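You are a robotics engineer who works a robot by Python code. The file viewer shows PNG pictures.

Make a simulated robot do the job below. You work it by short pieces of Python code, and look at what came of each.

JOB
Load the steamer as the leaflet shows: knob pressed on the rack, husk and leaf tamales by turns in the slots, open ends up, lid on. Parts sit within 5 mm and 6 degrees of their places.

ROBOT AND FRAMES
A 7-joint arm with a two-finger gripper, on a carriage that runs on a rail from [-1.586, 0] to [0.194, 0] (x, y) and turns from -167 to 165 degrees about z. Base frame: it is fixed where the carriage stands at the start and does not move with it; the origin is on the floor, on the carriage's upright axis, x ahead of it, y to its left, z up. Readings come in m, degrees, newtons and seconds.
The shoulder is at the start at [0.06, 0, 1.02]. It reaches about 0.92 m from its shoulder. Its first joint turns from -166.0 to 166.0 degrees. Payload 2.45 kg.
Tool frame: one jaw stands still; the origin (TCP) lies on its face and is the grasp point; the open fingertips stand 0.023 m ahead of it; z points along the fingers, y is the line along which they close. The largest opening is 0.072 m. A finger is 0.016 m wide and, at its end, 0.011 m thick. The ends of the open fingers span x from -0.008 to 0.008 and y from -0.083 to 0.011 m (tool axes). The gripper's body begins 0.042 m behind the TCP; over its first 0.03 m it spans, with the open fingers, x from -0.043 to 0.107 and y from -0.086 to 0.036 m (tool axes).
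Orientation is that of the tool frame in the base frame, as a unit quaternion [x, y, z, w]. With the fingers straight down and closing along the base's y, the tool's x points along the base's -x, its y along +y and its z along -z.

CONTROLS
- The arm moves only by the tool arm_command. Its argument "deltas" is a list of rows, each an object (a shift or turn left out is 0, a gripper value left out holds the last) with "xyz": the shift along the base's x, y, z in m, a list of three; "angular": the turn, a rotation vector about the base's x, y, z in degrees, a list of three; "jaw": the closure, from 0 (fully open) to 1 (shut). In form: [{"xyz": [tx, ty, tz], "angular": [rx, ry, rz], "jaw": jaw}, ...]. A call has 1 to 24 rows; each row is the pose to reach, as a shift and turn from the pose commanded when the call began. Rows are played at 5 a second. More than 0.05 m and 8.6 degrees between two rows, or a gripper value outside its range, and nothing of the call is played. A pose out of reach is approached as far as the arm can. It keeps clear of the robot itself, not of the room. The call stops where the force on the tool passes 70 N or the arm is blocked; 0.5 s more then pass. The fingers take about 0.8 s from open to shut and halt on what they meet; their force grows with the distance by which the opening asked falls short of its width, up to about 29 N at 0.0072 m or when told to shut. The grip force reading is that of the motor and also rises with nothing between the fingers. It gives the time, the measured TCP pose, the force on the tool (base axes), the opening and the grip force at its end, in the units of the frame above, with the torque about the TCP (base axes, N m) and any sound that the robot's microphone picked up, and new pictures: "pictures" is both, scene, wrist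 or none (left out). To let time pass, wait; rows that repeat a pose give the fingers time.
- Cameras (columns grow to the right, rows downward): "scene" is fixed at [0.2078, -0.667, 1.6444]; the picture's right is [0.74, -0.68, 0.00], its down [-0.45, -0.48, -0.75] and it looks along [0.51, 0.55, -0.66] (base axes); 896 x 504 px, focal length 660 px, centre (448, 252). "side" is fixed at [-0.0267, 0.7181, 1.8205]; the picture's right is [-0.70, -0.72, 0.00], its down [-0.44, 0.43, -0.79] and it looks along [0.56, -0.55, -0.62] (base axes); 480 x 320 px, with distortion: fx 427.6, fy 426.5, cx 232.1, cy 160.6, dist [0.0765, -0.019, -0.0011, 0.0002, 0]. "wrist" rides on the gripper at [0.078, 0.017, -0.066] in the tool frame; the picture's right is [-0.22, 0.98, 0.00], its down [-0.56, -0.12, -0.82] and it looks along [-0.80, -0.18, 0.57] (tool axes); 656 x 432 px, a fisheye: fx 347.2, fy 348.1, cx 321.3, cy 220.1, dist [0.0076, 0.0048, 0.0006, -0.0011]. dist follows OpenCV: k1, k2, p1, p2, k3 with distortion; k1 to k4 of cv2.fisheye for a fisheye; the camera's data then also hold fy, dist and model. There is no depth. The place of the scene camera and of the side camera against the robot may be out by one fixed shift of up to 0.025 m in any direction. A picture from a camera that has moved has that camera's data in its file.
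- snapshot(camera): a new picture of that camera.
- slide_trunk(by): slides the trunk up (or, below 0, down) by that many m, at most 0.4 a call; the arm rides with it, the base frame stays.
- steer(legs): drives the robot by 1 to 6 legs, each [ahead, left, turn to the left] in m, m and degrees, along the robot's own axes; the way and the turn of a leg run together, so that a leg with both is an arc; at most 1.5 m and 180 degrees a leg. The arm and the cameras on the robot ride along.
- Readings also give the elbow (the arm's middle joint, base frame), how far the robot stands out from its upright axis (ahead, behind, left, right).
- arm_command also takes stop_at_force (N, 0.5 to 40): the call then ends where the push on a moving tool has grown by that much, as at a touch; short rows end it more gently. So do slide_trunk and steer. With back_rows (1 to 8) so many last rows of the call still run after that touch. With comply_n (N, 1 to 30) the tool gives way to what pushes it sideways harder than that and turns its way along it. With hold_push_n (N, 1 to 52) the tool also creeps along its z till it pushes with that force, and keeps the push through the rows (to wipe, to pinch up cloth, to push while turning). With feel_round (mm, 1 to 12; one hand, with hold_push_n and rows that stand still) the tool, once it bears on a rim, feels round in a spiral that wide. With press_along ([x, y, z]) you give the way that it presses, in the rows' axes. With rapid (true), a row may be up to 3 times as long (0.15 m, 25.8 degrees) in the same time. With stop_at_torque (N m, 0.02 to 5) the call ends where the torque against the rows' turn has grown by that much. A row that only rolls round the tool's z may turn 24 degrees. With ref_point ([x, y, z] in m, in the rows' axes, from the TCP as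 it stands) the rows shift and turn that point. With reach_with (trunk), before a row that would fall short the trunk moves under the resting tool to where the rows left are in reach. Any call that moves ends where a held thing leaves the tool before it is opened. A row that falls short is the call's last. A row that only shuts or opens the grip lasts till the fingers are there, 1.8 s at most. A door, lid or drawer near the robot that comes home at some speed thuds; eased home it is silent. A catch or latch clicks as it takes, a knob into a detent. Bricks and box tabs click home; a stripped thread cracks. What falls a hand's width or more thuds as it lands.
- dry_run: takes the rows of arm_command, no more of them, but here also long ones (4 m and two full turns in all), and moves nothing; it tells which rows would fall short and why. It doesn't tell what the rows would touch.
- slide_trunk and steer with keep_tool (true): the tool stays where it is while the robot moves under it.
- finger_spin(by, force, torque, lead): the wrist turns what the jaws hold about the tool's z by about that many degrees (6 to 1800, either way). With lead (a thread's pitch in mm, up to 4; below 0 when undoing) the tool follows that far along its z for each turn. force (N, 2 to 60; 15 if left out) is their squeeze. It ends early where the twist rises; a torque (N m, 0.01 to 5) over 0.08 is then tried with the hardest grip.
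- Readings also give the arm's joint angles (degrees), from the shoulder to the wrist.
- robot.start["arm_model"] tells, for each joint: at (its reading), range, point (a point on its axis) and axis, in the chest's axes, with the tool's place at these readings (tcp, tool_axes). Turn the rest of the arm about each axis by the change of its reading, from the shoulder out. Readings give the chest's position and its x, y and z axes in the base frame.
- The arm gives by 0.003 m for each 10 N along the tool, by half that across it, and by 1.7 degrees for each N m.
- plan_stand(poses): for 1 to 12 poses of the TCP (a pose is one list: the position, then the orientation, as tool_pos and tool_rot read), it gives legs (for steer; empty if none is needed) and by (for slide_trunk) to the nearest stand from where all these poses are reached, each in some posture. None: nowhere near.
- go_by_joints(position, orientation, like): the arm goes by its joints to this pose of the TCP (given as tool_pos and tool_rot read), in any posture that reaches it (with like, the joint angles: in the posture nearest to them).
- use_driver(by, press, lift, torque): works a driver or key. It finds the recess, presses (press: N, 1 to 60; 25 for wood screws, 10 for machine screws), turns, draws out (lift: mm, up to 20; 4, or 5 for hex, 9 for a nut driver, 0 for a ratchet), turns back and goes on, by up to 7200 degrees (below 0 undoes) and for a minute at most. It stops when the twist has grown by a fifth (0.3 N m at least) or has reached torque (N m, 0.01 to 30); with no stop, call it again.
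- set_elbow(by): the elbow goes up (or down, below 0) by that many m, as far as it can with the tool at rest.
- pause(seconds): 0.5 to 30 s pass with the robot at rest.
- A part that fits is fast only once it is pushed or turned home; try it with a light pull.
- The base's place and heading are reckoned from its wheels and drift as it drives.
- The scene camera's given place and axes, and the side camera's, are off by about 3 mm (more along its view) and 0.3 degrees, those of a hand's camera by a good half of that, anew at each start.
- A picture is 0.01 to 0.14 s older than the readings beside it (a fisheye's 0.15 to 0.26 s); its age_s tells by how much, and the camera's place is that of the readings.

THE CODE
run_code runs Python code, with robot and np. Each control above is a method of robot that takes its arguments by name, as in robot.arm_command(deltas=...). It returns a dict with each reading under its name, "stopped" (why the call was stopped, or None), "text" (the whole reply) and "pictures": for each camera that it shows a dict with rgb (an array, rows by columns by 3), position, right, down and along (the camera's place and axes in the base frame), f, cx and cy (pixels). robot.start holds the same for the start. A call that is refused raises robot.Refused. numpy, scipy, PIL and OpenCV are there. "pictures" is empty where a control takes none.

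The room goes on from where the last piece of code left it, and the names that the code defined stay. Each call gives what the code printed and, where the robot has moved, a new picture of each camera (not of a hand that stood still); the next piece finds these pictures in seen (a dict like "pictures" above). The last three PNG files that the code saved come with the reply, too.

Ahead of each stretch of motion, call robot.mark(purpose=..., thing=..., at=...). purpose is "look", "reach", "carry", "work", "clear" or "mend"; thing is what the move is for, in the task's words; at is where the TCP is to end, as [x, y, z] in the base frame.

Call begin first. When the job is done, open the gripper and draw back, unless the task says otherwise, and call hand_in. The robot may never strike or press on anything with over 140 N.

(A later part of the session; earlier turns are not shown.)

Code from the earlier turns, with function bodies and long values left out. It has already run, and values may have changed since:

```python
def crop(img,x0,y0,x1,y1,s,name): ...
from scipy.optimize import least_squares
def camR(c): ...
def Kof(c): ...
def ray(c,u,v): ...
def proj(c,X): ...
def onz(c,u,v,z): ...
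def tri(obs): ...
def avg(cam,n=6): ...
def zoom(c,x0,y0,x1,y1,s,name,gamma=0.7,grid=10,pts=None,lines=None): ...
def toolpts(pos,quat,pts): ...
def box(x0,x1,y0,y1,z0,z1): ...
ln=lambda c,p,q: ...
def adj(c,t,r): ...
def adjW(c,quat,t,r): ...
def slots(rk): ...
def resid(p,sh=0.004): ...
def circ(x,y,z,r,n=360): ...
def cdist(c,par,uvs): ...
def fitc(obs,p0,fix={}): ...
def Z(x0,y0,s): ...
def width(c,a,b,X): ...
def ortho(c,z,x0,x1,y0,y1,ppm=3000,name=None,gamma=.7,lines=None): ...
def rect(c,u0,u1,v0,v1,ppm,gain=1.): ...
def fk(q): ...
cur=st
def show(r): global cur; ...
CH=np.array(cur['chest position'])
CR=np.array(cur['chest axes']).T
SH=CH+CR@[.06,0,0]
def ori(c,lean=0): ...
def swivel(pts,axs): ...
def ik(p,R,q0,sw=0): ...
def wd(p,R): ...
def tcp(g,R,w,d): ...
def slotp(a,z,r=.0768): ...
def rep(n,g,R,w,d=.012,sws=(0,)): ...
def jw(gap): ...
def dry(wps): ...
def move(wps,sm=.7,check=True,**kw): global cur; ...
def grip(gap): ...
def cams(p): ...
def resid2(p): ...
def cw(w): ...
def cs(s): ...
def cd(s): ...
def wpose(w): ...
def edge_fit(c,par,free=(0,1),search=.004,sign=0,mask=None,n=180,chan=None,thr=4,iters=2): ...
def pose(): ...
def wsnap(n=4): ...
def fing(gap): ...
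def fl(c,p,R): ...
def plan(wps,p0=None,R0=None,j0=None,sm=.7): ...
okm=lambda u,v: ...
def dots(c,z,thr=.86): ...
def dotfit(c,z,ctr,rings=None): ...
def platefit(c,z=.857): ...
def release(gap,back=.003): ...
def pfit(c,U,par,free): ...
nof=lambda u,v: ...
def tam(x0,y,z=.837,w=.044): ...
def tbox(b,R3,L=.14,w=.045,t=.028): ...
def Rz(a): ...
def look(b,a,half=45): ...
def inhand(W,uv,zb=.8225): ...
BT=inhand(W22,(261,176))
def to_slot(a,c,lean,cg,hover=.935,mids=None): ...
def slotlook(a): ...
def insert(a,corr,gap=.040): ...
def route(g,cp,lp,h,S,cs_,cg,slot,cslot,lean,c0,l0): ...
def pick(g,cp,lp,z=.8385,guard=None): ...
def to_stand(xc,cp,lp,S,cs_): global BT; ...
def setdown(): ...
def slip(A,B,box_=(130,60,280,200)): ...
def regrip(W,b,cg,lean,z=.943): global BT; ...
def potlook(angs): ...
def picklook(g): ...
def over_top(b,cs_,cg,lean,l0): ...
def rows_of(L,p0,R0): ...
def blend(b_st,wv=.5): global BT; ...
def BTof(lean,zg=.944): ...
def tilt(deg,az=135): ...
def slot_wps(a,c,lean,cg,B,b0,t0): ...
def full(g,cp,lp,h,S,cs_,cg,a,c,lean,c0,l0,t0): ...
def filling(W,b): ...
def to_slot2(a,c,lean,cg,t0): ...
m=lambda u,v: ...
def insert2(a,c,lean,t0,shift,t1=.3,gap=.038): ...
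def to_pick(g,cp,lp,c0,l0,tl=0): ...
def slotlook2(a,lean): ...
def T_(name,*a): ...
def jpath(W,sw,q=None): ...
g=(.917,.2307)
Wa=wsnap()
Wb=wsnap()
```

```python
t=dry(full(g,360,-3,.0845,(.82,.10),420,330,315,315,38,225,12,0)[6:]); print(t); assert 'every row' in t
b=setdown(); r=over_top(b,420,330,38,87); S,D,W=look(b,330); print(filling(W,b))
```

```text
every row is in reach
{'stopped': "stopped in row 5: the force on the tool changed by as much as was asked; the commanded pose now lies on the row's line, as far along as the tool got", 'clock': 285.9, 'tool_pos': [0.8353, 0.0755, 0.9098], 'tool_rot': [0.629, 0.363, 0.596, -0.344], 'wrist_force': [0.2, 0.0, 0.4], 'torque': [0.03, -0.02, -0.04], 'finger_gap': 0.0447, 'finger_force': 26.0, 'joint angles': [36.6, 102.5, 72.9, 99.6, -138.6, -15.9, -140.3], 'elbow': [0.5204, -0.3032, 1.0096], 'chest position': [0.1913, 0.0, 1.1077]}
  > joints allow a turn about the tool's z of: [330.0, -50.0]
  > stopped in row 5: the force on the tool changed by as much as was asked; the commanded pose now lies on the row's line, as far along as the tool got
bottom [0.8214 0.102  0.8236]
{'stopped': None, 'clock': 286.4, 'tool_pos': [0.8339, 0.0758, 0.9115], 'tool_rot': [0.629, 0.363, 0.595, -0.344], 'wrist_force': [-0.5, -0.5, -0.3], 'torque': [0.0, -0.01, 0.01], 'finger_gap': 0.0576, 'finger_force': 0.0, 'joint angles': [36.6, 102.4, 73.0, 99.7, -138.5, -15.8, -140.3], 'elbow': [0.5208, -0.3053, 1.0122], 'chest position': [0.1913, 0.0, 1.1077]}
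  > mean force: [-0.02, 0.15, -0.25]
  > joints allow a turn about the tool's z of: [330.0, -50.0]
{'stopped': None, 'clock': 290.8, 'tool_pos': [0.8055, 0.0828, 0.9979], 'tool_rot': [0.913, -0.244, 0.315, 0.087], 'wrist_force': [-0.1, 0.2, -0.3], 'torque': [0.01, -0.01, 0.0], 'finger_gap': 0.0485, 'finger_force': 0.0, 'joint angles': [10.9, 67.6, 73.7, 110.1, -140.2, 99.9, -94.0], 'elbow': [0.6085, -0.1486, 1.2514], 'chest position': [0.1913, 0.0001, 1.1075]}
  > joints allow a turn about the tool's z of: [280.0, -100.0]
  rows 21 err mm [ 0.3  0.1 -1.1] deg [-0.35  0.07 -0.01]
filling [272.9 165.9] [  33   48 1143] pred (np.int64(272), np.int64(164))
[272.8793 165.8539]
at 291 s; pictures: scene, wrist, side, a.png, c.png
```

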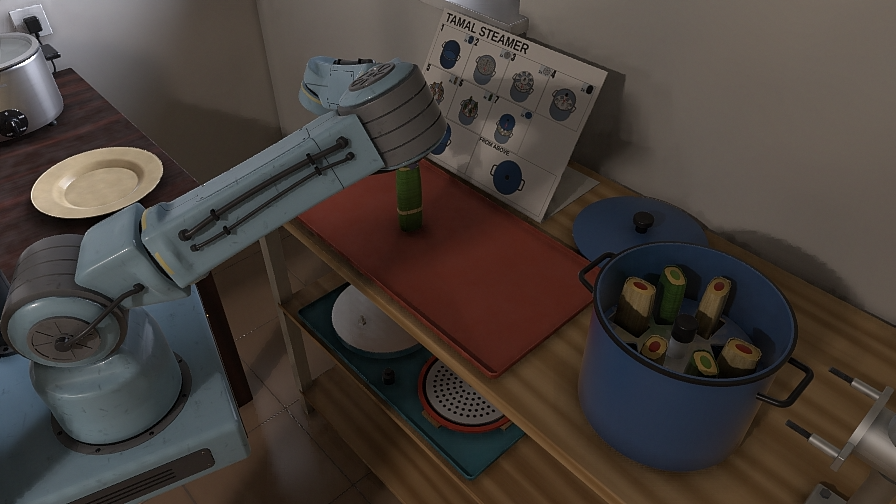

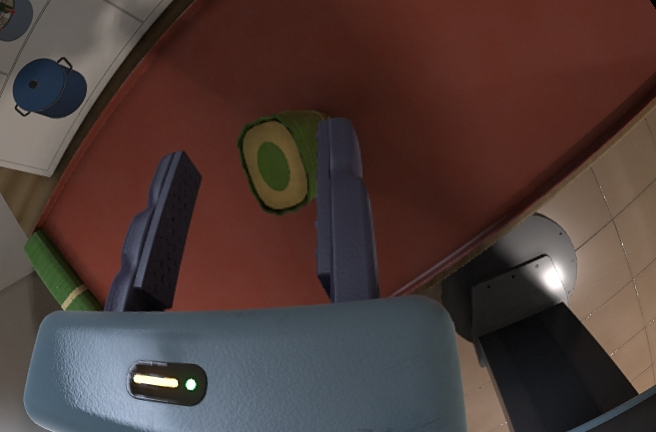

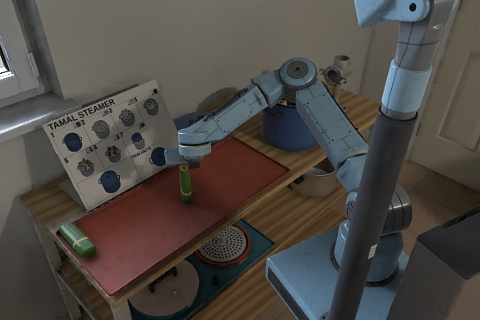

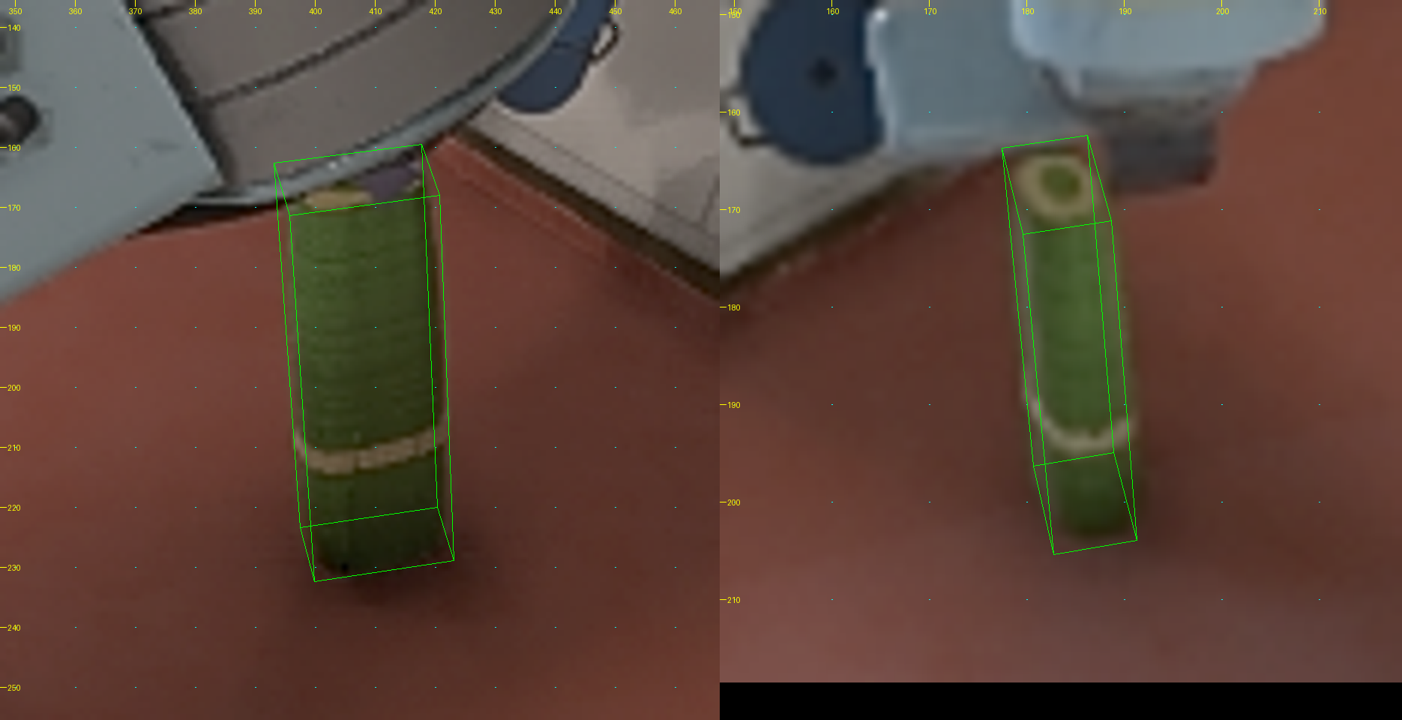

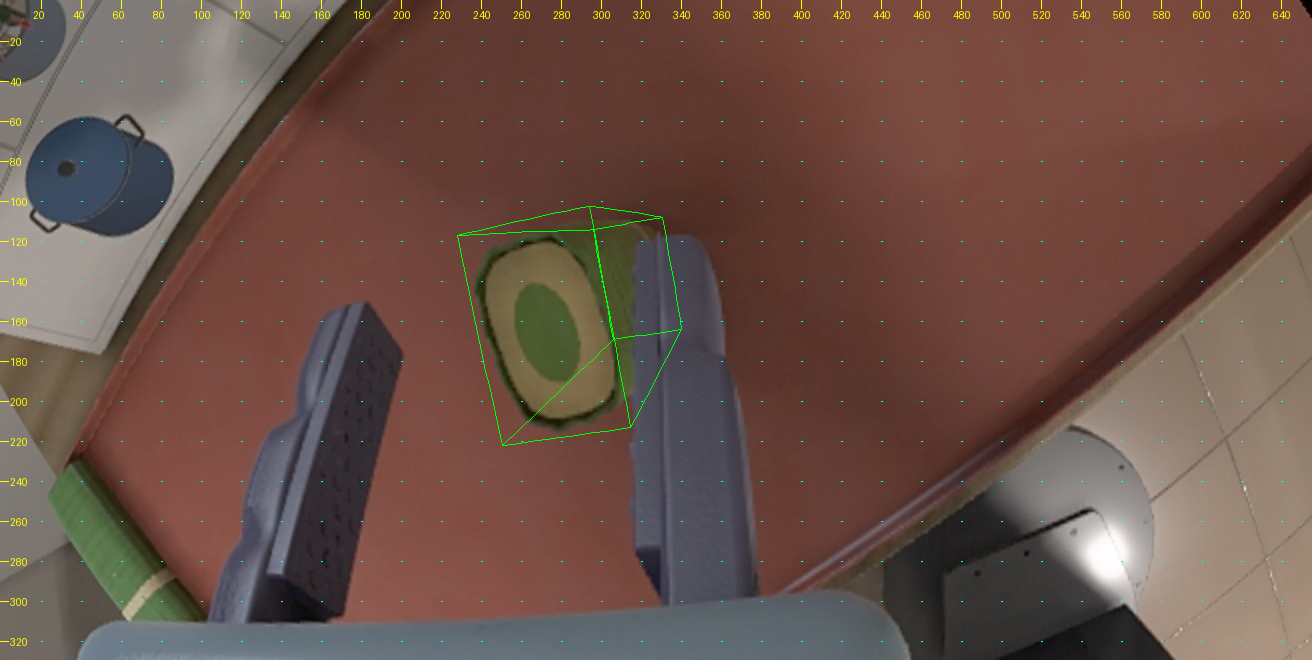

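```python
for lean in (38,34,32,30):
  for t0 in (0,.5):
    B=BTof(lean); Rf=ori(315,lean); Wp=slot_wps(315,315,lean,330,B,b,t0)+[(slotp(315,.853)-Rf.apply(B),Rf)]
    pf=slotp(315,.857)-Rf.apply(B); cz=(pf+Rf.apply([-.043,0,-.042]))[2]
    Rg=ori(330,lean)
    print(lean,t0,[round(wd(w[0],w[1]),3) for w in Wp],'corner z %.4f'%cz,dry([(b-Rg.apply(B),Rg)]+Wp)[:150])
```

```text
38 0 [np.float64(0.496), np.float64(0.528), np.float64(0.649), np.float64(0.705), np.float64(0.691), np.float64(0.683)] corner z 0.9946 every row is in reach
38 0.5 [np.float64(0.496), np.float64(0.5), np.float64(0.616), np.float64(0.685), np.float64(0.688), np.float64(0.683)] corner z 0.9946 every row is in reach
34 0 [np.float64(0.506), np.float64(0.541), np.float64(0.662), np.float64(0.718), np.float64(0.703), np.float64(0.694)] corner z 0.9992 would fall short: row 5 (row 5: joint 7 at its end (1 is at the shoulder); short by 0.006 m and 0.0 degrees; another posture of the arm reaches the la
34 0.5 [np.float64(0.506), np.float64(0.512), np.float64(0.628), np.float64(0.697), np.float64(0.7), np.float64(0.694)] corner z 0.9992 every row is in reach
32 0 [np.float64(0.51), np.float64(0.547), np.float64(0.668), np.float64(0.724), np.float64(0.709), np.float64(0.7)] corner z 1.0015 would fall short: row 5 (row 5: joint 7 at its end (1 is at the shoulder); short by 0.018 m and 0.0 degrees; another posture of the arm reaches the la
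32 0.5 [np.float64(0.51), np.float64(0.519), np.float64(0.634), np.float64(0.703), np.float64(0.706), np.float64(0.7)] corner z 1.0015 every row is in reach
30 0 [np.float64(0.515), np.float64(0.554), np.float64(0.675), np.float64(0.73), np.float64(0.715), np.float64(0.706)] corner z 1.0038 would fall short: row 5, 6 (row 5: joint 7 at its end (1 is at the shoulder); short by 0.034 m and 0.0 degrees; another posture of the arm reaches the
30 0.5 [np.float64(0.515), np.float64(0.525), np.float64(0.641), np.float64(0.709), np.float64(0.712), np.float64(0.706)] corner z 1.0038 every row is in reach
at 291 s; pictures: scene, wrist, side
```

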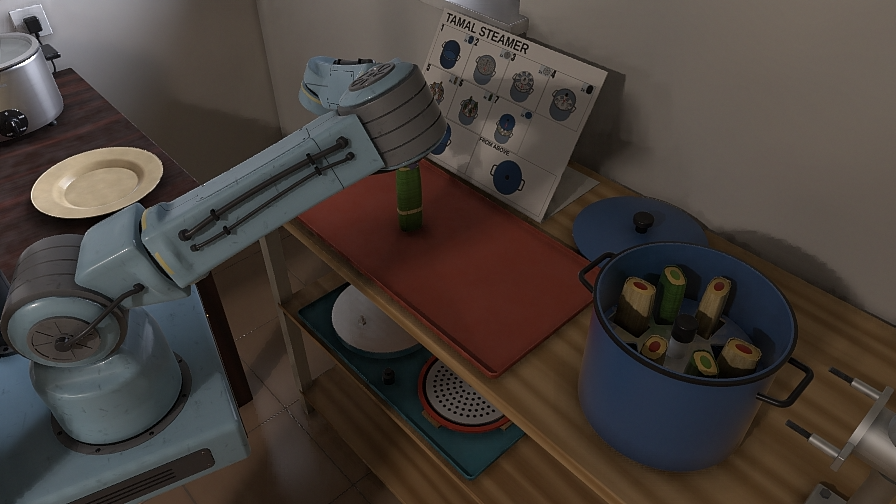

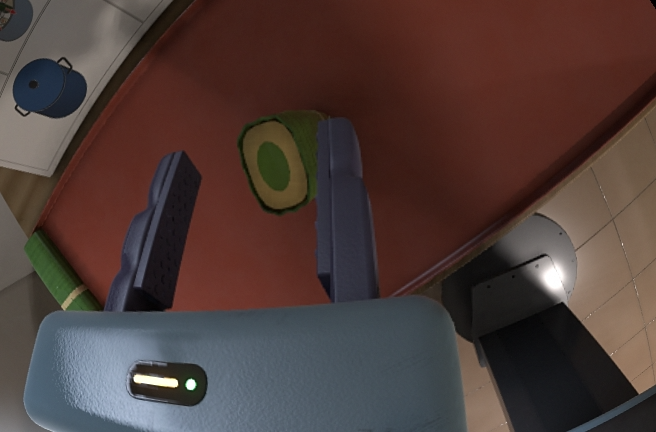

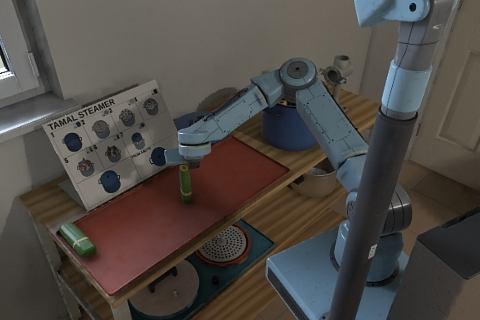

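```python
Wn=regrip(W,b,330,34,.9445); blend(b,.5); print(BT)
r=to_slot2(315,315,34,330,.5); W2,S2=slotlook2(315,34)
```

```text
filling [272.9 165.9] [  33   48 1143] pred (np.int64(272), np.int64(164))
[0.8207 0.1021 0.961 ] [0.8214 0.102  0.8225]
{'stopped': None, 'clock': 292.5, 'tool_pos': [0.8089, 0.0878, 0.957], 'tool_rot': [0.924, -0.247, 0.283, 0.075], 'wrist_force': [0.4, -0.5, -0.3], 'torque': [0.0, -0.01, 0.01], 'finger_gap': 0.0395, 'finger_force': 0.0, 'joint angles': [10.1, 72.6, 72.4, 107.9, -140.4, 97.9, -93.6], 'elbow': [0.6207, -0.1522, 1.2176], 'chest position': [0.1907, -0.0007, 1.1062]}
  > joints allow a turn about the tool's z of: [280.0, -100.0]
  rows 8 err mm [-0.3 -0.8  0.3] deg [-0.   -0.04  0.07]
{'stopped': None, 'clock': 293.3, 'tool_pos': [0.809, 0.0878, 0.9569], 'tool_rot': [0.923, -0.248, 0.283, 0.075], 'wrist_force': [-1.1, 1.2, 0.5], 'torque': [-0.01, -0.05, 0.0], 'finger_gap': 0.0267, 'finger_force': 26.1, 'joint angles': [10.1, 72.6, 72.4, 107.9, -140.4, 97.9, -93.5], 'elbow': [0.6207, -0.1522, 1.2176], 'chest position': [0.1908, -0.0007, 1.1062]}
  > mean force: [0.22, 0.25, 0.16]
  > joints allow a turn about the tool's z of: [280.0, -100.0]
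filling [265.3 182.6] [  48   70 2392] pred (np.int64(256), np.int64(184))
seen y -0.013 gap/2 0.01335
[-0.0683 -0.0129  0.1134]
by stand [-0.0683 -0.0157  0.1134] by eye [-0.0683 -0.0129  0.1134]
[-0.0683 -0.0129  0.1134]
{'stopped': None, 'clock': 299.6, 'tool_pos': [0.8727, -0.511, 1.0686], 'tool_rot': [0.883, -0.363, 0.275, 0.114], 'wrist_force': [-0.3, 0.2, -1.1], 'torque': [0.02, -0.03, 0.03], 'finger_gap': 0.0267, 'finger_force': 26.0, 'joint angles': [42.8, 77.3, 82.0, 46.4, -116.5, 75.7, -164.7], 'elbow': [0.4923, -0.3333, 1.1909], 'chest position': [0.1908, -0.0013, 1.1075]}
  > joints allow a turn about the tool's z of: [350.0, -10.0]
  rows 27 err mm [ 0.1 -0.4 -0.6] deg [-0.18 -0.04  0.08]
rim (array([ 0.8301, -0.4513,  1.0185,  0.117 ]), (63, 51, np.float64(0.12)))
disc (array([ 0.8315, -0.4503,  0.9226,  0.1127]), (42, 33, np.float64(0.17)))
bottom [ 0.8862 -0.5048  0.9344] minus slot [ 0. -1.  0.]
at 300 s; pictures: scene, wrist, side, c.png, a.png
```

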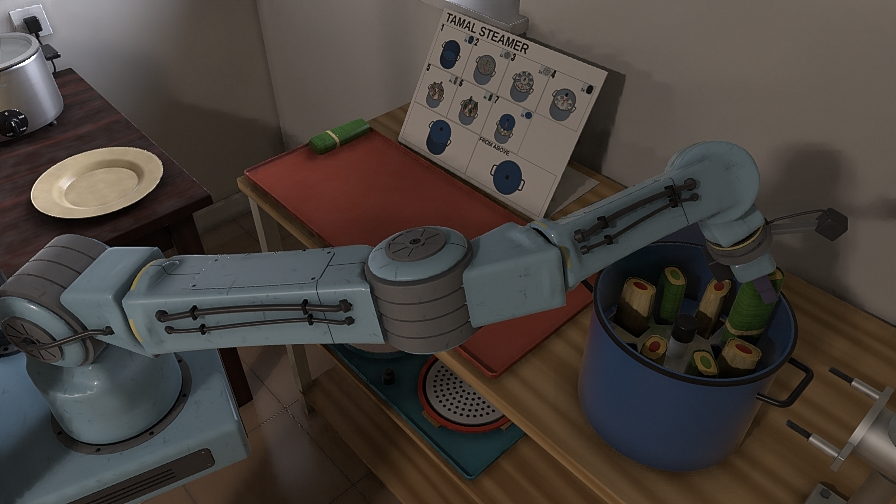

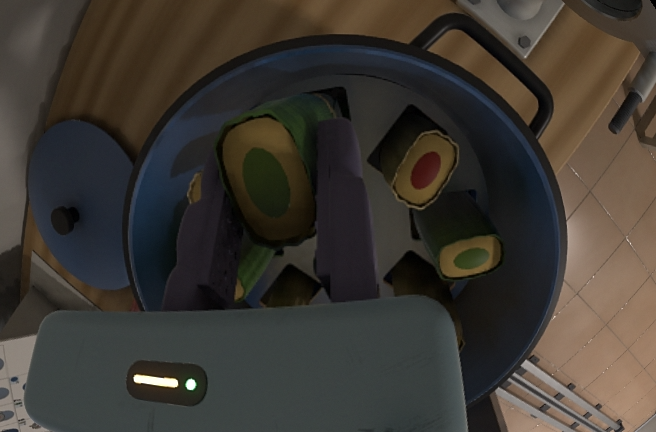

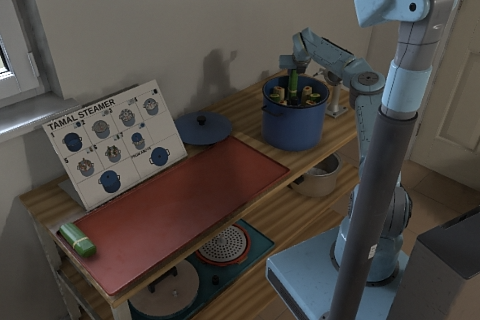

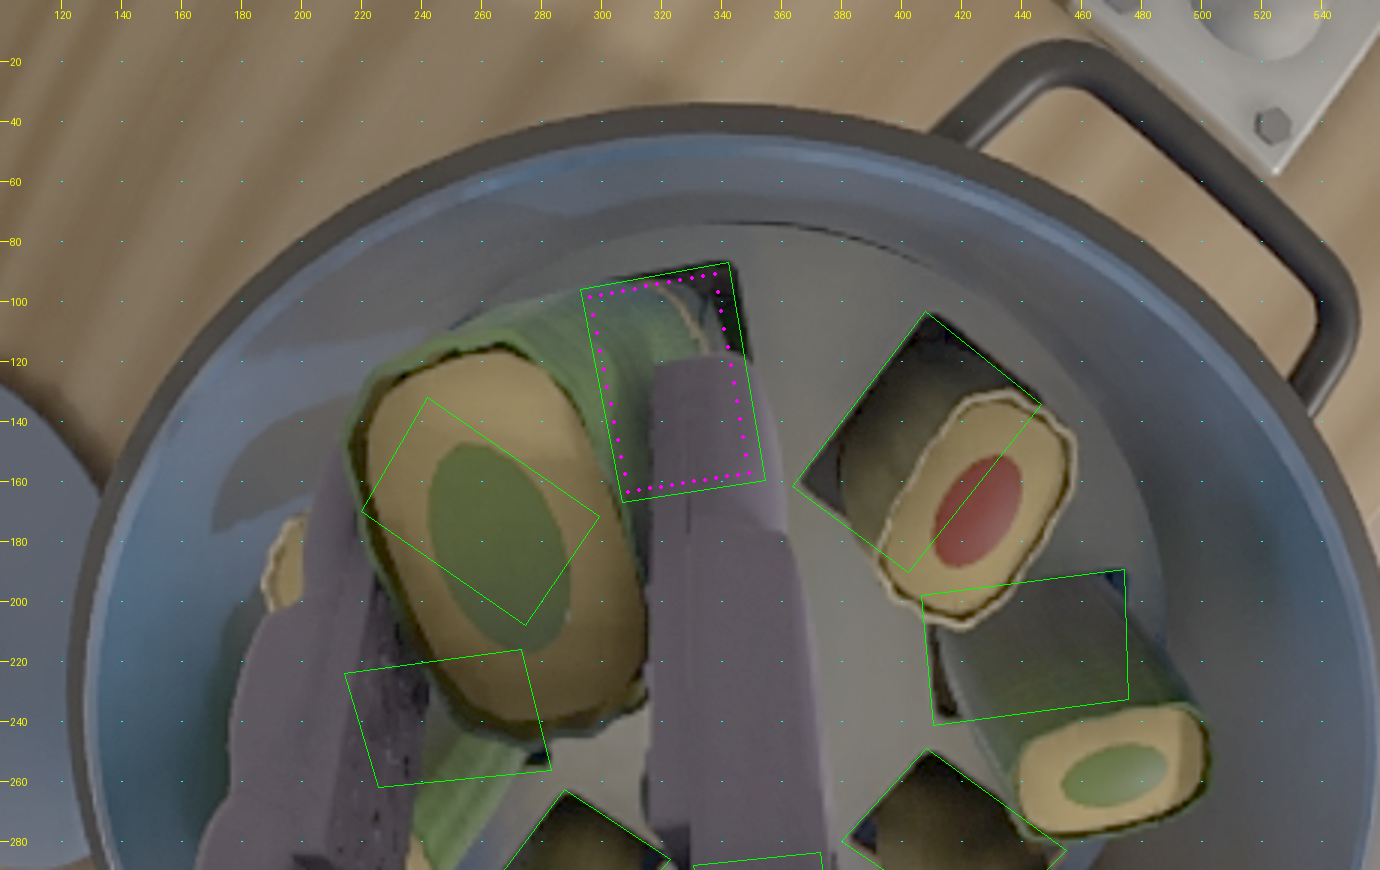

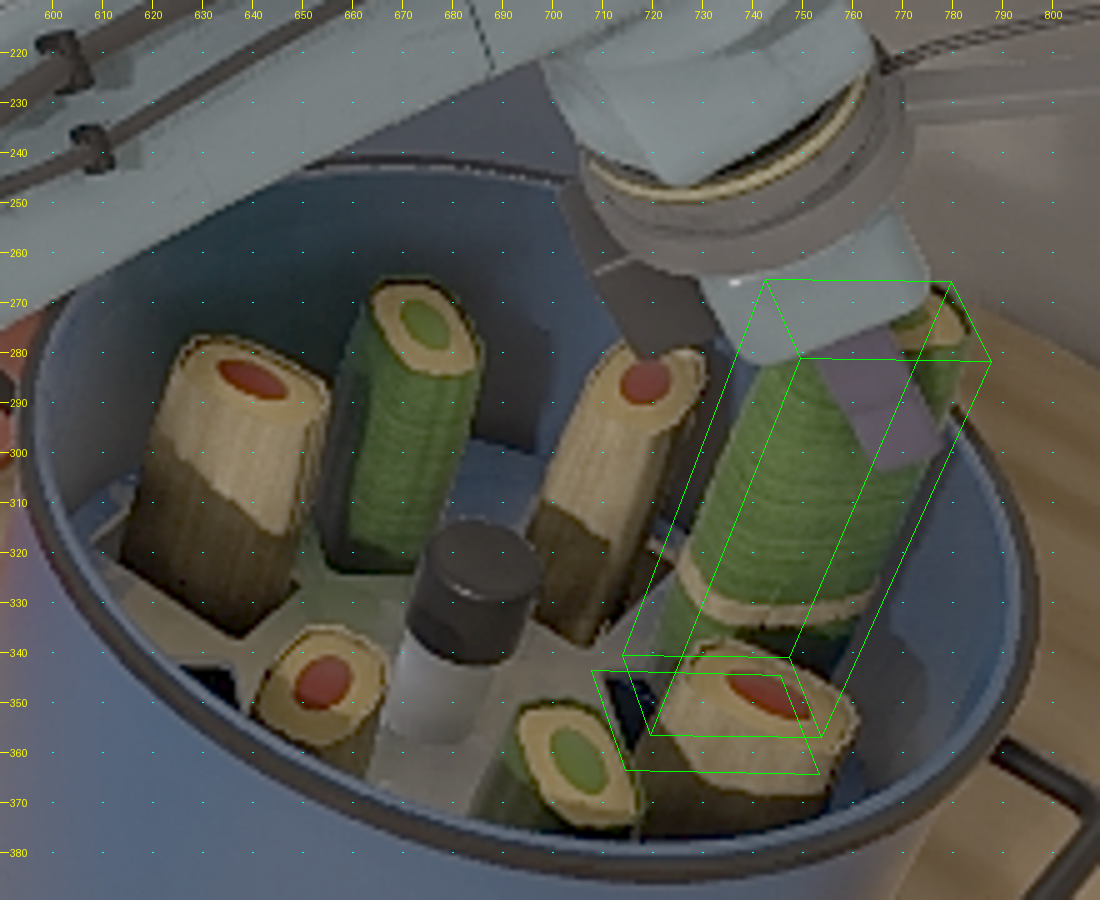

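```python
WL1=W2
ok=insert2(315,315,34,.5,(-.0003,-.0004),t1=0); print(ok); WL2=wsnap(8)
```

```text
{'stopped': "stopped in row 18: the force on the tool changed by as much as was asked; the commanded pose now lies on the row's line, as far along as the tool got", 'clock': 303.8, 'tool_pos': [0.8732, -0.5115, 0.9919], 'tool_rot': [0.885, -0.364, 0.27, 0.107], 'wrist_force': [0.1, 0.1, -2.6], 'torque': [0.0, 0.06, 0.02], 'finger_gap': 0.0267, 'finger_force': 25.6, 'joint angles': [43.7, 83.2, 80.7, 48.7, -118.7, 70.7, -159.8], 'elbow': [0.4876, -0.3427, 1.1495], 'chest position': [0.1909, -0.0013, 1.1079]}
  > joints allow a turn about the tool's z of: [350.0, -10.0]
  > stopped in row 18: the force on the tool changed by as much as was asked; the commanded pose now lies on the row's line, as far along as the tool got
  rows 18 err mm [0.1 0.3 7. ] deg [ 0.44 -0.07  0.19]
bottom [ 0.8861 -0.5029  0.8581] minus slot [0.2 1.3 1.1]
{'stopped': None, 'clock': 304.4, 'tool_pos': [0.8724, -0.5115, 0.994], 'tool_rot': [0.885, -0.364, 0.27, 0.107], 'wrist_force': [0.2, -0.1, -0.5], 'torque': [0.02, -0.01, 0.03], 'finger_gap': 0.0383, 'finger_force': 0.1, 'joint angles': [43.6, 83.1, 80.7, 48.6, -118.6, 70.7, -159.9], 'elbow': [0.4876, -0.3427, 1.1495], 'chest position': [0.1907, -0.0013, 1.108]}
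  > mean force: [0.0, -0.28, -0.55]
  > joints allow a turn about the tool's z of: [350.0, -10.0]
True
at 304 s; pictures: scene, wrist, side
```

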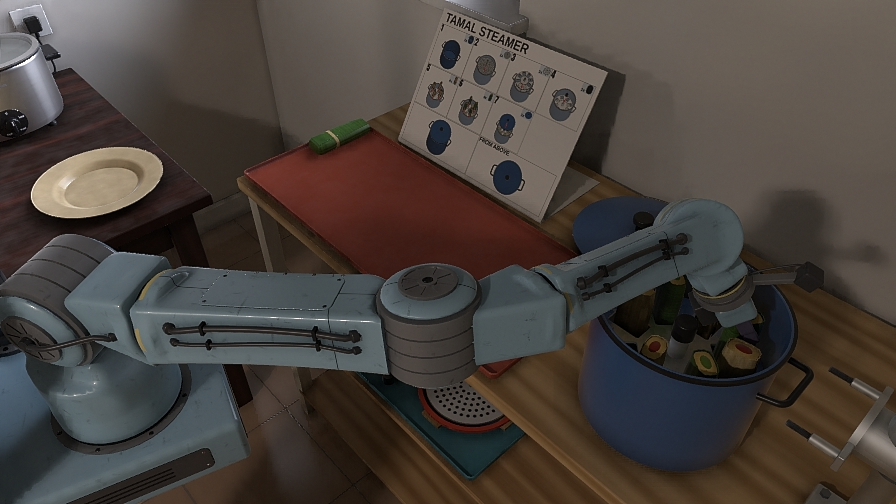

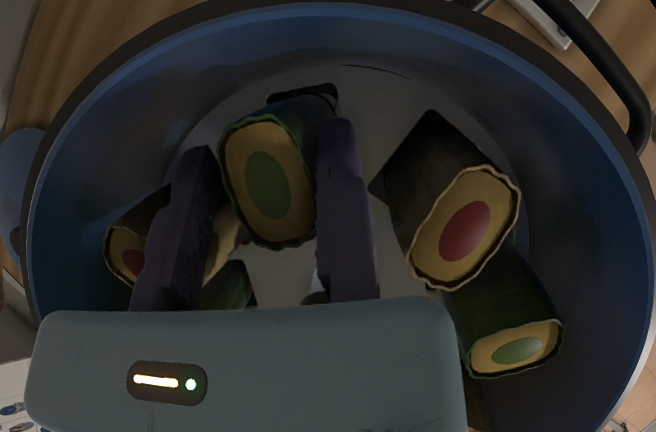

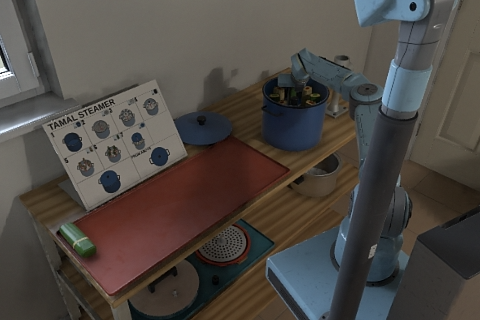

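```python
p,R=pose()
G=lambda x,y,z,c,l,w=.045:(tcp([x,y,z],ori(c,l),w,.012),ori(c,l))
for h in(.085,.095,.105):
    print(h,[(l,round(float(wd(*G(.8325+h,.4415,.84,0,l))),3),round(float(wd(*G(.8325+h,.4415,.885,0,l))),3)) for l in(26,29,32,35,38)])
def fullA(h,lp,S,cs_,cg,c,lean,t0=0):
    g=(.8325+h,.4415); B=BTof(lean); Rf=ori(c,lean)
    return [G(.80,-.1,1.06,335,33),G(*g,.885,360,lp),G(*g,.84,360,lp),G(g[0]-.01,g[1]-.005,.885,360,lp),G((g[0]+S[0])/2,(g[1]+S[1])/2,.98,(360+cs_)/2,lp+45),
      G(*S,.85+h,cs_,lp+90),G(*S,.82+h,cs_,lp+90),G(*S,.992,cs_,85),G(*S,1.0,(cs_+cg)/2,(85+lean)/2),G(*S,.988,cg,lean),G(*S,.942,cg,lean,.027)]+slot_wps(135,c,lean,cg,B,S,t0)+[(slotp(135,.853)-Rf.apply(B),Rf)]
for S in((.708,.38),(.708,.25)):
  for cs_,cg,c,lean in[(360,270,315,8),(360,270,135,0),(380,290,315,8),(380,470,495,0),(360,450,495,0),(395,305,315,8)]:
    t=dry([(p+[0,0,.075],R)]+fullA(.095,32,S,cs_,cg,c,lean)); print(S,cs_,cg,c,lean,t[:200])
```

```text
0.085 [(26, 0.733, 0.729), (29, 0.727, 0.722), (32, 0.721, 0.716), (35, 0.715, 0.709), (38, 0.709, 0.704)]
0.095 [(26, 0.741, 0.737), (29, 0.735, 0.73), (32, 0.728, 0.723), (35, 0.723, 0.717), (38, 0.717, 0.711)]
0.105 [(26, 0.749, 0.745), (29, 0.743, 0.738), (32, 0.736, 0.731), (35, 0.73, 0.725), (38, 0.725, 0.719)]
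(0.708, 0.38) 360 270 315 8 would fall short: row 15 (row 15: joint 7 at its end (1 is at the shoulder); short by 0.01 m and 2.0 degrees; another posture of the arm reaches the last pose; with reach_with the robot looks for a pl
(0.708, 0.38) 360 270 135 0 every row is in reach
(0.708, 0.38) 380 290 315 8 would fall short: row 9, 15 (row 9: joint 5 at its end (1 is at the shoulder); short by 0.014 m and 6.0 degrees; another posture of the arm reaches the last pose; with reach_with the robot looks for a
(0.708, 0.38) 380 470 495 0 would fall short: row 9, 10, 11, 12, 13, 14, 15, 16, 17, 18 (row 9: joint 5 at its end (1 is at the shoulder); short by 0.014 m and 6.0 degrees; another posture of the arm reaches the last pose; with 
(0.708, 0.38) 360 450 495 0 every row is in reach
(0.708, 0.38) 395 305 315 8 would fall short: row 7, 15 (row 7: the arm would meet the robot's body; short by 0.061 m and 27.0 degrees; another posture of the arm reaches the last pose; with reach_with the robot looks for a plac
(0.708, 0.25) 360 270 315 8 would fall short: row 15 (row 15: joint 7 at its end (1 is at the shoulder); short by 0.015 m and 2.0 degrees; another posture of the arm reaches the last pose; with reach_with the robot looks for a p
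(0.708, 0.25) 360 270 135 0 every row is in reach
(0.708, 0.25) 380 290 315 8 would fall short: row 7, 15 (row 7: the arm would meet the robot's body; short by 0.091 m and 29.0 degrees; another posture of the arm reaches the last pose; with reach_with the robot looks for a plac
(0.708, 0.25) 380 470 495 0 would fall short: row 7 (row 7: the arm would meet the robot's body; short by 0.091 m and 29.0 degrees; another posture of the arm reaches the last pose; with reach_with the robot looks for a place fr
(0.708, 0.25) 360 450 495 0 would fall short: row 10, 11, 12, 13, 14, 15, 16, 17, 18 (row 10: joint 5 at its end (1 is at the shoulder); short by 0.025 m and 60.0 degrees; another posture of the arm reaches the last pose; with r
(0.708, 0.25) 395 305 315 8 would fall short: row 15 (row 15: joint 7 at its end (1 is at the shoulder); short by 0.02 m and 1.0 degrees; another posture of the arm reaches the last pose; with reach_with the robot looks for a pl
at 304 s; pictures: scene, wrist, side
```

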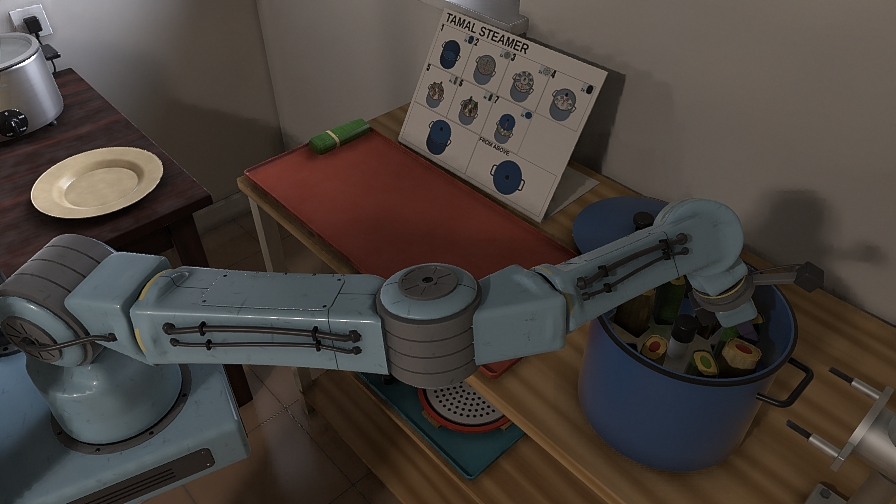

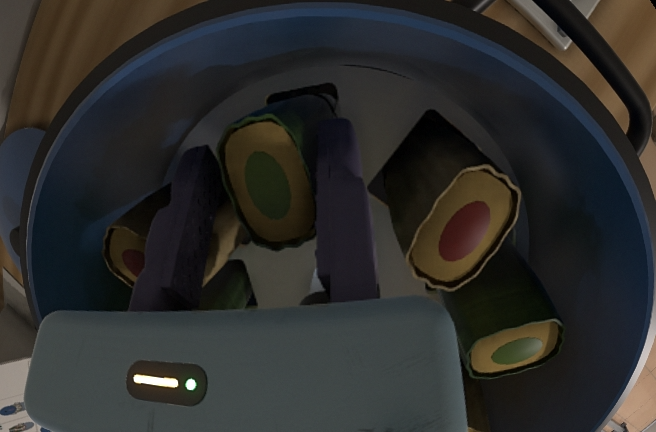

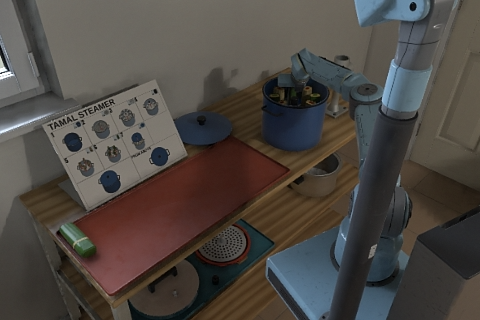

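```python
for S in((.708,.40),):
  for cs_,cg,c,lean,t0 in[(360,270,315,8,.5),(360,270,315,6,.5),(360,270,315,8,2),(350,260,315,8,.5),(360,450,495,6,.5),(360,450,495,0,0)]:
    t=dry([(p+[0,0,.075],R)]+fullA(.09,32,S,cs_,cg,c,lean,t0)); print(S,cs_,cg,c,lean,t0,t[:200])
ps,Rs=G(.708,.40,.8225+.09,360,122)
q=np.array([-20,90,70,100,-140,90,-60.])
for sw in(30,50,70,90,110):
    q,e=ik(ps,Rs,q,sw); pts=fk(q)[2]; el=CR@pts[3]+CH; w5=CR@pts[5]+CH
    seg=np.linspace(el,w5,20); d=np.hypot(np.maximum(.664-seg[:,0],0),np.maximum(seg[:,2]-.825,0))
    print(sw,q.round(0),round(e,1),el.round(3),w5.round(3),'min dist to table',d.min().round(3),d[0].round(3))
```

```text
(0.708, 0.4) 360 270 315 8 0.5 every row is in reach
(0.708, 0.4) 360 270 315 6 0.5 every row is in reach
(0.708, 0.4) 360 270 315 8 2 every row is in reach
(0.708, 0.4) 350 260 315 8 0.5 every row is in reach
(0.708, 0.4) 360 450 495 6 0.5 every row is in reach
(0.708, 0.4) 360 450 495 0 0 every row is in reach
30 [ -65.   82.    5.   90. -225.  180. -101.] 0.1 [0.51  0.297 1.125] [0.544 0.377 0.81 ] min dist to table 0.12 0.337
50 [ -65.   82.    5.   90. -226.  180. -101.] 0.1 [0.511 0.297 1.125] [0.544 0.377 0.81 ] min dist to table 0.12 0.337
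70 [ -65.   82.    5.   90. -226.  180. -101.] 0.2 [0.511 0.297 1.125] [0.544 0.378 0.81 ] min dist to table 0.12 0.337
90 [ -65.   82.    5.   90. -226.  180. -101.] 0.2 [0.511 0.297 1.125] [0.544 0.378 0.81 ] min dist to table 0.12 0.337
110 [ -65.   82.    5.   90. -226.  180. -101.] 0.2 [0.511 0.297 1.125] [0.544 0.378 0.81 ] min dist to table 0.12 0.337
at 304 s; pictures: scene, wrist, side
```

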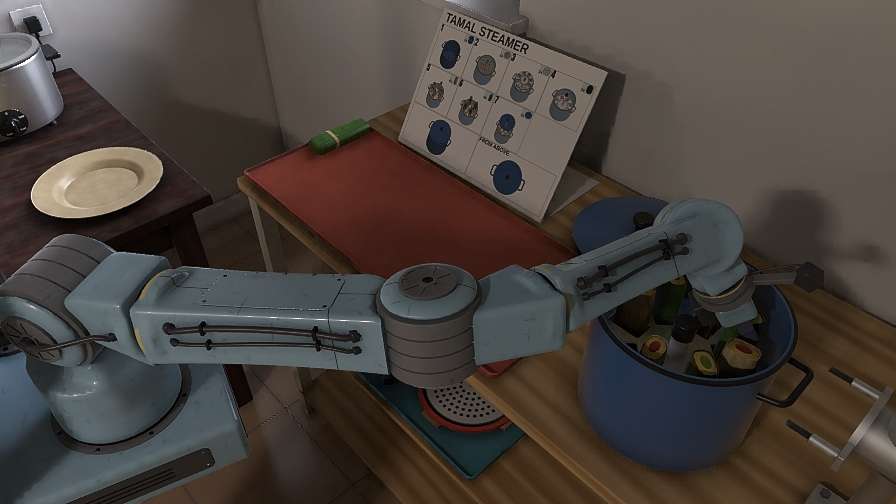

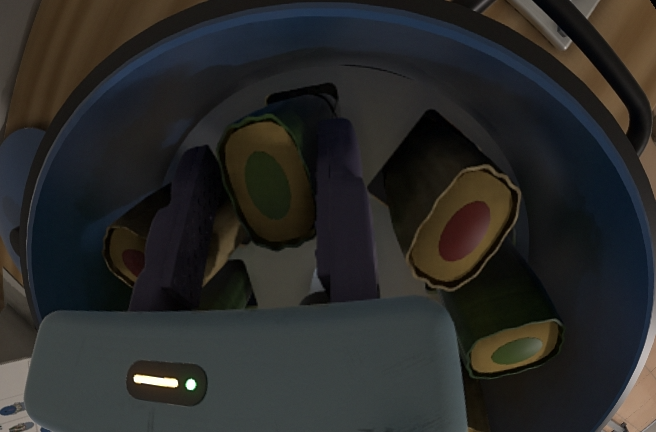

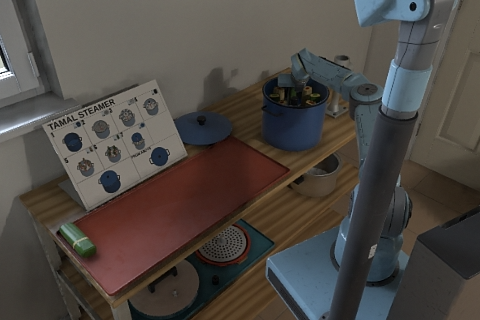

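```python
def circle(p_,R_,sws=range(-120,181,30),pr=True):
    w=np.array(p_)+R_.apply([0,0,-.1816]); z=R_.apply([0,0,1]); out=[]
    az=np.degrees(np.arctan2(w[1]-SH[1],w[0]-SH[0]))
    for sw in sws:
        def f(q4):
            _,_,pts,axs=fk(np.r_[q4,0,60,0]); return np.r_[(CR@pts[5]+CH-w)*1000,(swivel(pts,axs)-sw+180)%360-180]
        s=least_squares(f,[-az-15+30*np.sin(np.radians(sw)),100-35*np.cos(np.radians(sw)),sw,70]); _,_,pts,axs=fk(np.r_[s.x,0,60,0]); el=CR@pts[3]+CH
        bend=np.degrees(np.arccos((CR@axs[4])@z)); out.append(round(bend))
        if pr: print(sw,s.x.round(0),'elbow',el.round(2),'bend',round(bend))
    return out
circle(ps,Rs)
for i,w in enumerate(fullA(.09,32,(.708,.40),360,270,315,7,.5)): print(i,circle(w[0],w[1],pr=False))
a_,b_,pts,axs=fk(np.array(cur['joint angles'])); print(swivel(pts,axs))
```

```text
-120 [-116.  132.  -90.   90.] elbow [0.23 0.29 0.83] bend 33
-90 [-112.  114.  -69.   90.] elbow [0.24 0.35 0.93] bend 51
-60 [-102.   98.  -48.   90.] elbow [0.3  0.38 1.03] bend 74
-30 [-87.  86. -25.  90.] elbow [0.39 0.37 1.1 ] bend 97
0 [-68.  82.  -0.  90.] elbow [0.49 0.31 1.13] bend 117
30 [-50.  86.  25.  90.] elbow [0.57 0.23 1.1 ] bend 130
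60 [-35.  98.  48.  90.] elbow [0.62 0.15 1.03] bend 129
90 [-25. 114.  69.  90.] elbow [0.6  0.08 0.93] bend 115
120 [-21. 132.  90.  90.] elbow [0.54 0.05 0.83] bend 94
150 [-29. 150. 120.  90.] elbow [0.45 0.07 0.76] bend 71
180 [-68. 160. 180.  90.] elbow [0.35 0.12 0.74] bend 49
0 [100, 74, 47, 20, 12, 38, 65, 91, 116, 134, 137]
1 [65, 55, 46, 42, 43, 50, 60, 69, 77, 80, 79]
2 [61, 53, 45, 41, 42, 48, 57, 65, 71, 74, 73]
3 [67, 55, 44, 37, 39, 48, 60, 71, 80, 84, 83]
4 [30, 9, 16, 38, 59, 77, 91, 98, 97, 87, 71]
5 [30, 49, 72, 96, 117, 130, 129, 115, 94, 70, 47]
6 [34, 51, 74, 97, 117, 130, 129, 115, 94, 71, 49]
7 [25, 8, 28, 53, 77, 98, 113, 119, 112, 95, 74]
8 [85, 67, 55, 55, 68, 86, 108, 128, 143, 142, 127]
9 [115, 95, 76, 63, 59, 67, 82, 102, 122, 139, 144]
10 [112, 92, 73, 59, 55, 63, 79, 99, 119, 135, 140]
11 [120, 99, 81, 68, 65, 72, 88, 107, 128, 146, 152]
12 [116, 94, 74, 60, 57, 67, 84, 105, 127, 145, 150]
13 [114, 95, 78, 65, 60, 66, 80, 98, 117, 132, 137]
14 [114, 95, 77, 64, 59, 65, 79, 98, 116, 132, 138]
15 [112, 93, 75, 61, 55, 62, 76, 95, 114, 129, 135]
16 [108, 88, 69, 53, 47, 54, 70, 90, 109, 124, 130]
78.83745458686342
at 304 s; pictures: none, as the robot has not moved
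```

```python
def handpts():
    P=[]
    for x in np.linspace(-.043,.03,6):
        for y in np.linspace(-.086,.036,9):
            for z in np.linspace(-.042,-.085,5): P.append([x,y,z])
    for z,r_ in[(-.08,.045),(-.1,.047),(-.12,.047),(-.14,.052),(-.16,.06),(-.18,.065),(-.2,.065)]:
        for a in np.linspace(0,2*np.pi,24): P.append([r_*np.cos(a),r_*np.sin(a),z])
    return np.array(P)
HP=handpts()
def clear(p_,R_):
    X=p_+R_.apply(HP)
    d1=np.hypot(np.maximum(.664-X[:,0],0),np.maximum(X[:,2]-.82,0)); d2=np.hypot(np.maximum(.677-X[:,0],0),np.maximum(X[:,2]-.831,0))
    return round(float(min(d1.min(),d2.min())),4)
for h,lp in[(.085,29),(.095,32),(.105,37)]:
  for S in[(.708,.42)]:
    for cs_ in(360,375,385,395,405):
        w=G(*S,.8225+h,cs_,lp+90); print(h,lp,S,cs_,'clear',clear(*w),'wrist',(w[0]+w[1].apply([0,0,-.1816])).round(2),circle(*w,sws=range(-30,91,20),pr=False))
```

```text
0.085 29 (0.708, 0.42) 360 clear 0.0089 wrist [0.54 0.4  0.81] [93, 106, 118, 126, 128, 124, 115]
0.085 29 (0.708, 0.42) 375 clear 0.0023 wrist [0.55 0.35 0.81] [97, 109, 118, 122, 120, 113, 101]
0.085 29 (0.708, 0.42) 385 clear 0.0 wrist [0.56 0.33 0.81] [102, 112, 118, 118, 113, 104, 91]
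0.085 29 (0.708, 0.42) 395 clear 0.0 wrist [0.58 0.3  0.81] [107, 114, 117, 114, 106, 94, 81]
0.085 29 (0.708, 0.42) 405 clear 0.0 wrist [0.6  0.28 0.81] [111, 116, 114, 108, 98, 85, 70]
0.095 32 (0.708, 0.42) 360 clear 0.0143 wrist [0.54 0.4  0.81] [95, 109, 121, 128, 129, 124, 114]
0.095 32 (0.708, 0.42) 375 clear 0.005 wrist [0.56 0.36 0.81] [100, 112, 121, 124, 121, 113, 101]
0.095 32 (0.708, 0.42) 385 clear 0.0 wrist [0.57 0.33 0.81] [104, 114, 120, 120, 115, 105, 92]
0.095 32 (0.708, 0.42) 395 clear 0.0 wrist [0.59 0.31 0.81] [109, 116, 119, 115, 107, 95, 81]
0.095 32 (0.708, 0.42) 405 clear 0.0 wrist [0.61 0.29 0.81] [113, 118, 116, 110, 99, 86, 72]
0.105 37 (0.708, 0.42) 360 clear 0.0158 wrist [0.55 0.4  0.81] [100, 113, 124, 131, 131, 125, 114]
0.105 37 (0.708, 0.42) 375 clear 0.0053 wrist [0.56 0.36 0.81] [104, 116, 124, 127, 123, 114, 101]
0.105 37 (0.708, 0.42) 385 clear 0.0029 wrist [0.58 0.33 0.81] [108, 118, 123, 123, 116, 106, 92]
0.105 37 (0.708, 0.42) 395 clear 0.0 wrist [0.59 0.31 0.81] [112, 120, 122, 118, 109, 97, 83]
0.105 37 (0.708, 0.42) 405 clear 0.0 wrist [0.61 0.29 0.81] [116, 121, 120, 113, 102, 89, 74]
at 304 s; pictures: none, as the robot has not moved
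```

```python
HP0=HP.copy(); HP=HP0[~((HP0[:,0]<-.03)&(HP0[:,1]>0)&(HP0[:,2]>-.0799)&(np.hypot(HP0[:,0],HP0[:,1])>.044))&~((HP0[:,2]==-.085)&(HP0[:,1]>0)&(np.hypot(HP0[:,0],HP0[:,1])>.046))]
for h,lp in[(.085,29),(.095,33),(.105,37),(.115,42)]:
  for S in[(.704,.42)]:
    for cs_ in(360,368,375):
        w=G(*S,.8225+h,cs_,lp+90); print(h,lp,'wd %.3f'%wd(*G(.8325+h,.4415,.84,0,lp)),S,cs_,'clear',clear(*w),circle(*w,sws=(70,79,90),pr=False))
jpath([(p+[0,0,.075],R)]+fullA(.095,33,(.704,.42),368,278,315,7,.5),79)
```

```text
0.085 29 wd 0.727 (0.704, 0.42) 360 clear 0.0116 [125, 121, 115]
0.085 29 wd 0.727 (0.704, 0.42) 368 clear 0.0088 [119, 115, 108]
0.085 29 wd 0.727 (0.704, 0.42) 375 clear 0.0075 [113, 109, 102]
0.095 33 wd 0.726 (0.704, 0.42) 360 clear 0.0157 [125, 121, 115]
0.095 33 wd 0.726 (0.704, 0.42) 368 clear 0.0127 [119, 115, 108]
0.095 33 wd 0.726 (0.704, 0.42) 375 clear 0.0103 [114, 109, 102]
0.105 37 wd 0.727 (0.704, 0.42) 360 clear 0.0178 [125, 121, 114]
0.105 37 wd 0.727 (0.704, 0.42) 368 clear 0.0155 [120, 115, 108]
0.105 37 wd 0.727 (0.704, 0.42) 375 clear 0.012 [114, 109, 102]
0.115 42 wd 0.726 (0.704, 0.42) 360 clear 0.0145 [125, 120, 114]
0.115 42 wd 0.726 (0.704, 0.42) 368 clear 0.011 [120, 115, 108]
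0.115 42 wd 0.726 (0.704, 0.42) 375 clear 0.0084 [115, 109, 102]
0 [  43.   78.   83.   46. -117.   77. -166.] err 0.0 elbow [ 0.491 -0.333  1.189] wrist [ 0.798 -0.439  1.218] wd 0.702
1 [  43.   72.   94.  114. -135.   98. -126.] err 0.0 elbow [ 0.483 -0.324  1.232] wrist [ 0.695 -0.076  1.222] wd 0.465
2 [ -38.   92.   78.   34. -132.   77. -137.] err 0.0 elbow [0.609 0.175 1.087] wrist [0.822 0.419 1.047] wd 0.721
3 [ -40.   96.   77.   29. -131.   72. -136.] err 0.0 elbow [0.6   0.186 1.059] wrist [0.822 0.419 1.002] wd 0.726
4 [ -34.   91.   78.   41. -135.   79. -133.] err 0.0 elbow [0.62  0.154 1.091] wrist [0.812 0.414 1.047] wd 0.710
5 [ -23.   90.   76.   92. -205.  114. -112.] err 0.0 elbow [0.646 0.079 1.099] wrist [0.628 0.395 1.02 ] wd 0.565
6 [ -27.  105.   63.   94. -289.  153. -140.] err 0.0 elbow [0.623 0.094 0.987] wrist [0.546 0.375 0.84 ] wd 0.559
7 [ -27.  107.   62.   90. -290.  153. -137.] err 0.0 elbow [0.615 0.098 0.968] wrist [0.546 0.375 0.81 ] wd 0.574
8 [ -24.   90.   74.  111. -231.  144. -129.] err 0.0 elbow [0.644 0.084 1.096] wrist [0.516 0.371 1.009] wd 0.480
9 [ -36.   81.   83.   83. -186.  164. -121.] err 0.0 elbow [0.612 0.162 1.163] wrist [0.579 0.486 1.135] wd 0.601
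10 [ -29.   78.   84.   74. -117.  116.  -49.] err 0.0 elbow [0.627 0.118 1.184] wrist [0.678 0.44  1.18 ] wd 0.630
11 [ -30.   82.   82.   73. -118.  112.  -48.] err 0.0 elbow [0.63  0.121 1.158] wrist [0.687 0.441 1.134] wd 0.634
12 [ -24.   72.   89.   77. -118.  124.  -62.] err 0.0 elbow [0.625 0.081 1.233] wrist [0.686 0.4   1.264] wd 0.623
13 [  44.   64.   97.   83. -118.  119. -135.] err 0.0 elbow [ 0.466 -0.309  1.288] wrist [ 0.764 -0.193  1.354] wd 0.598
14 [  53.   66.   92.   69. -114.  111. -169.] err 0.0 elbow [ 0.421 -0.344  1.276] wrist [ 0.739 -0.36   1.349] wd 0.646
15 [  54.   68.   91.   71. -113.  110. -168.] err 0.0 elbow [ 0.416 -0.354  1.261] wrist [ 0.736 -0.373  1.319] wd 0.640
16 [  54.   73.   87.   72. -113.  106. -166.] err 0.0 elbow [ 0.425 -0.365  1.221] wrist [ 0.75  -0.386  1.248] wd 0.639
17 [  54.   79.   84.   75. -114.   99. -160.] err 0.0 elbow [ 0.426 -0.376  1.177] wrist [ 0.752 -0.388  1.167] wd 0.628
at 304 s; pictures: none, as the robot has not moved
```

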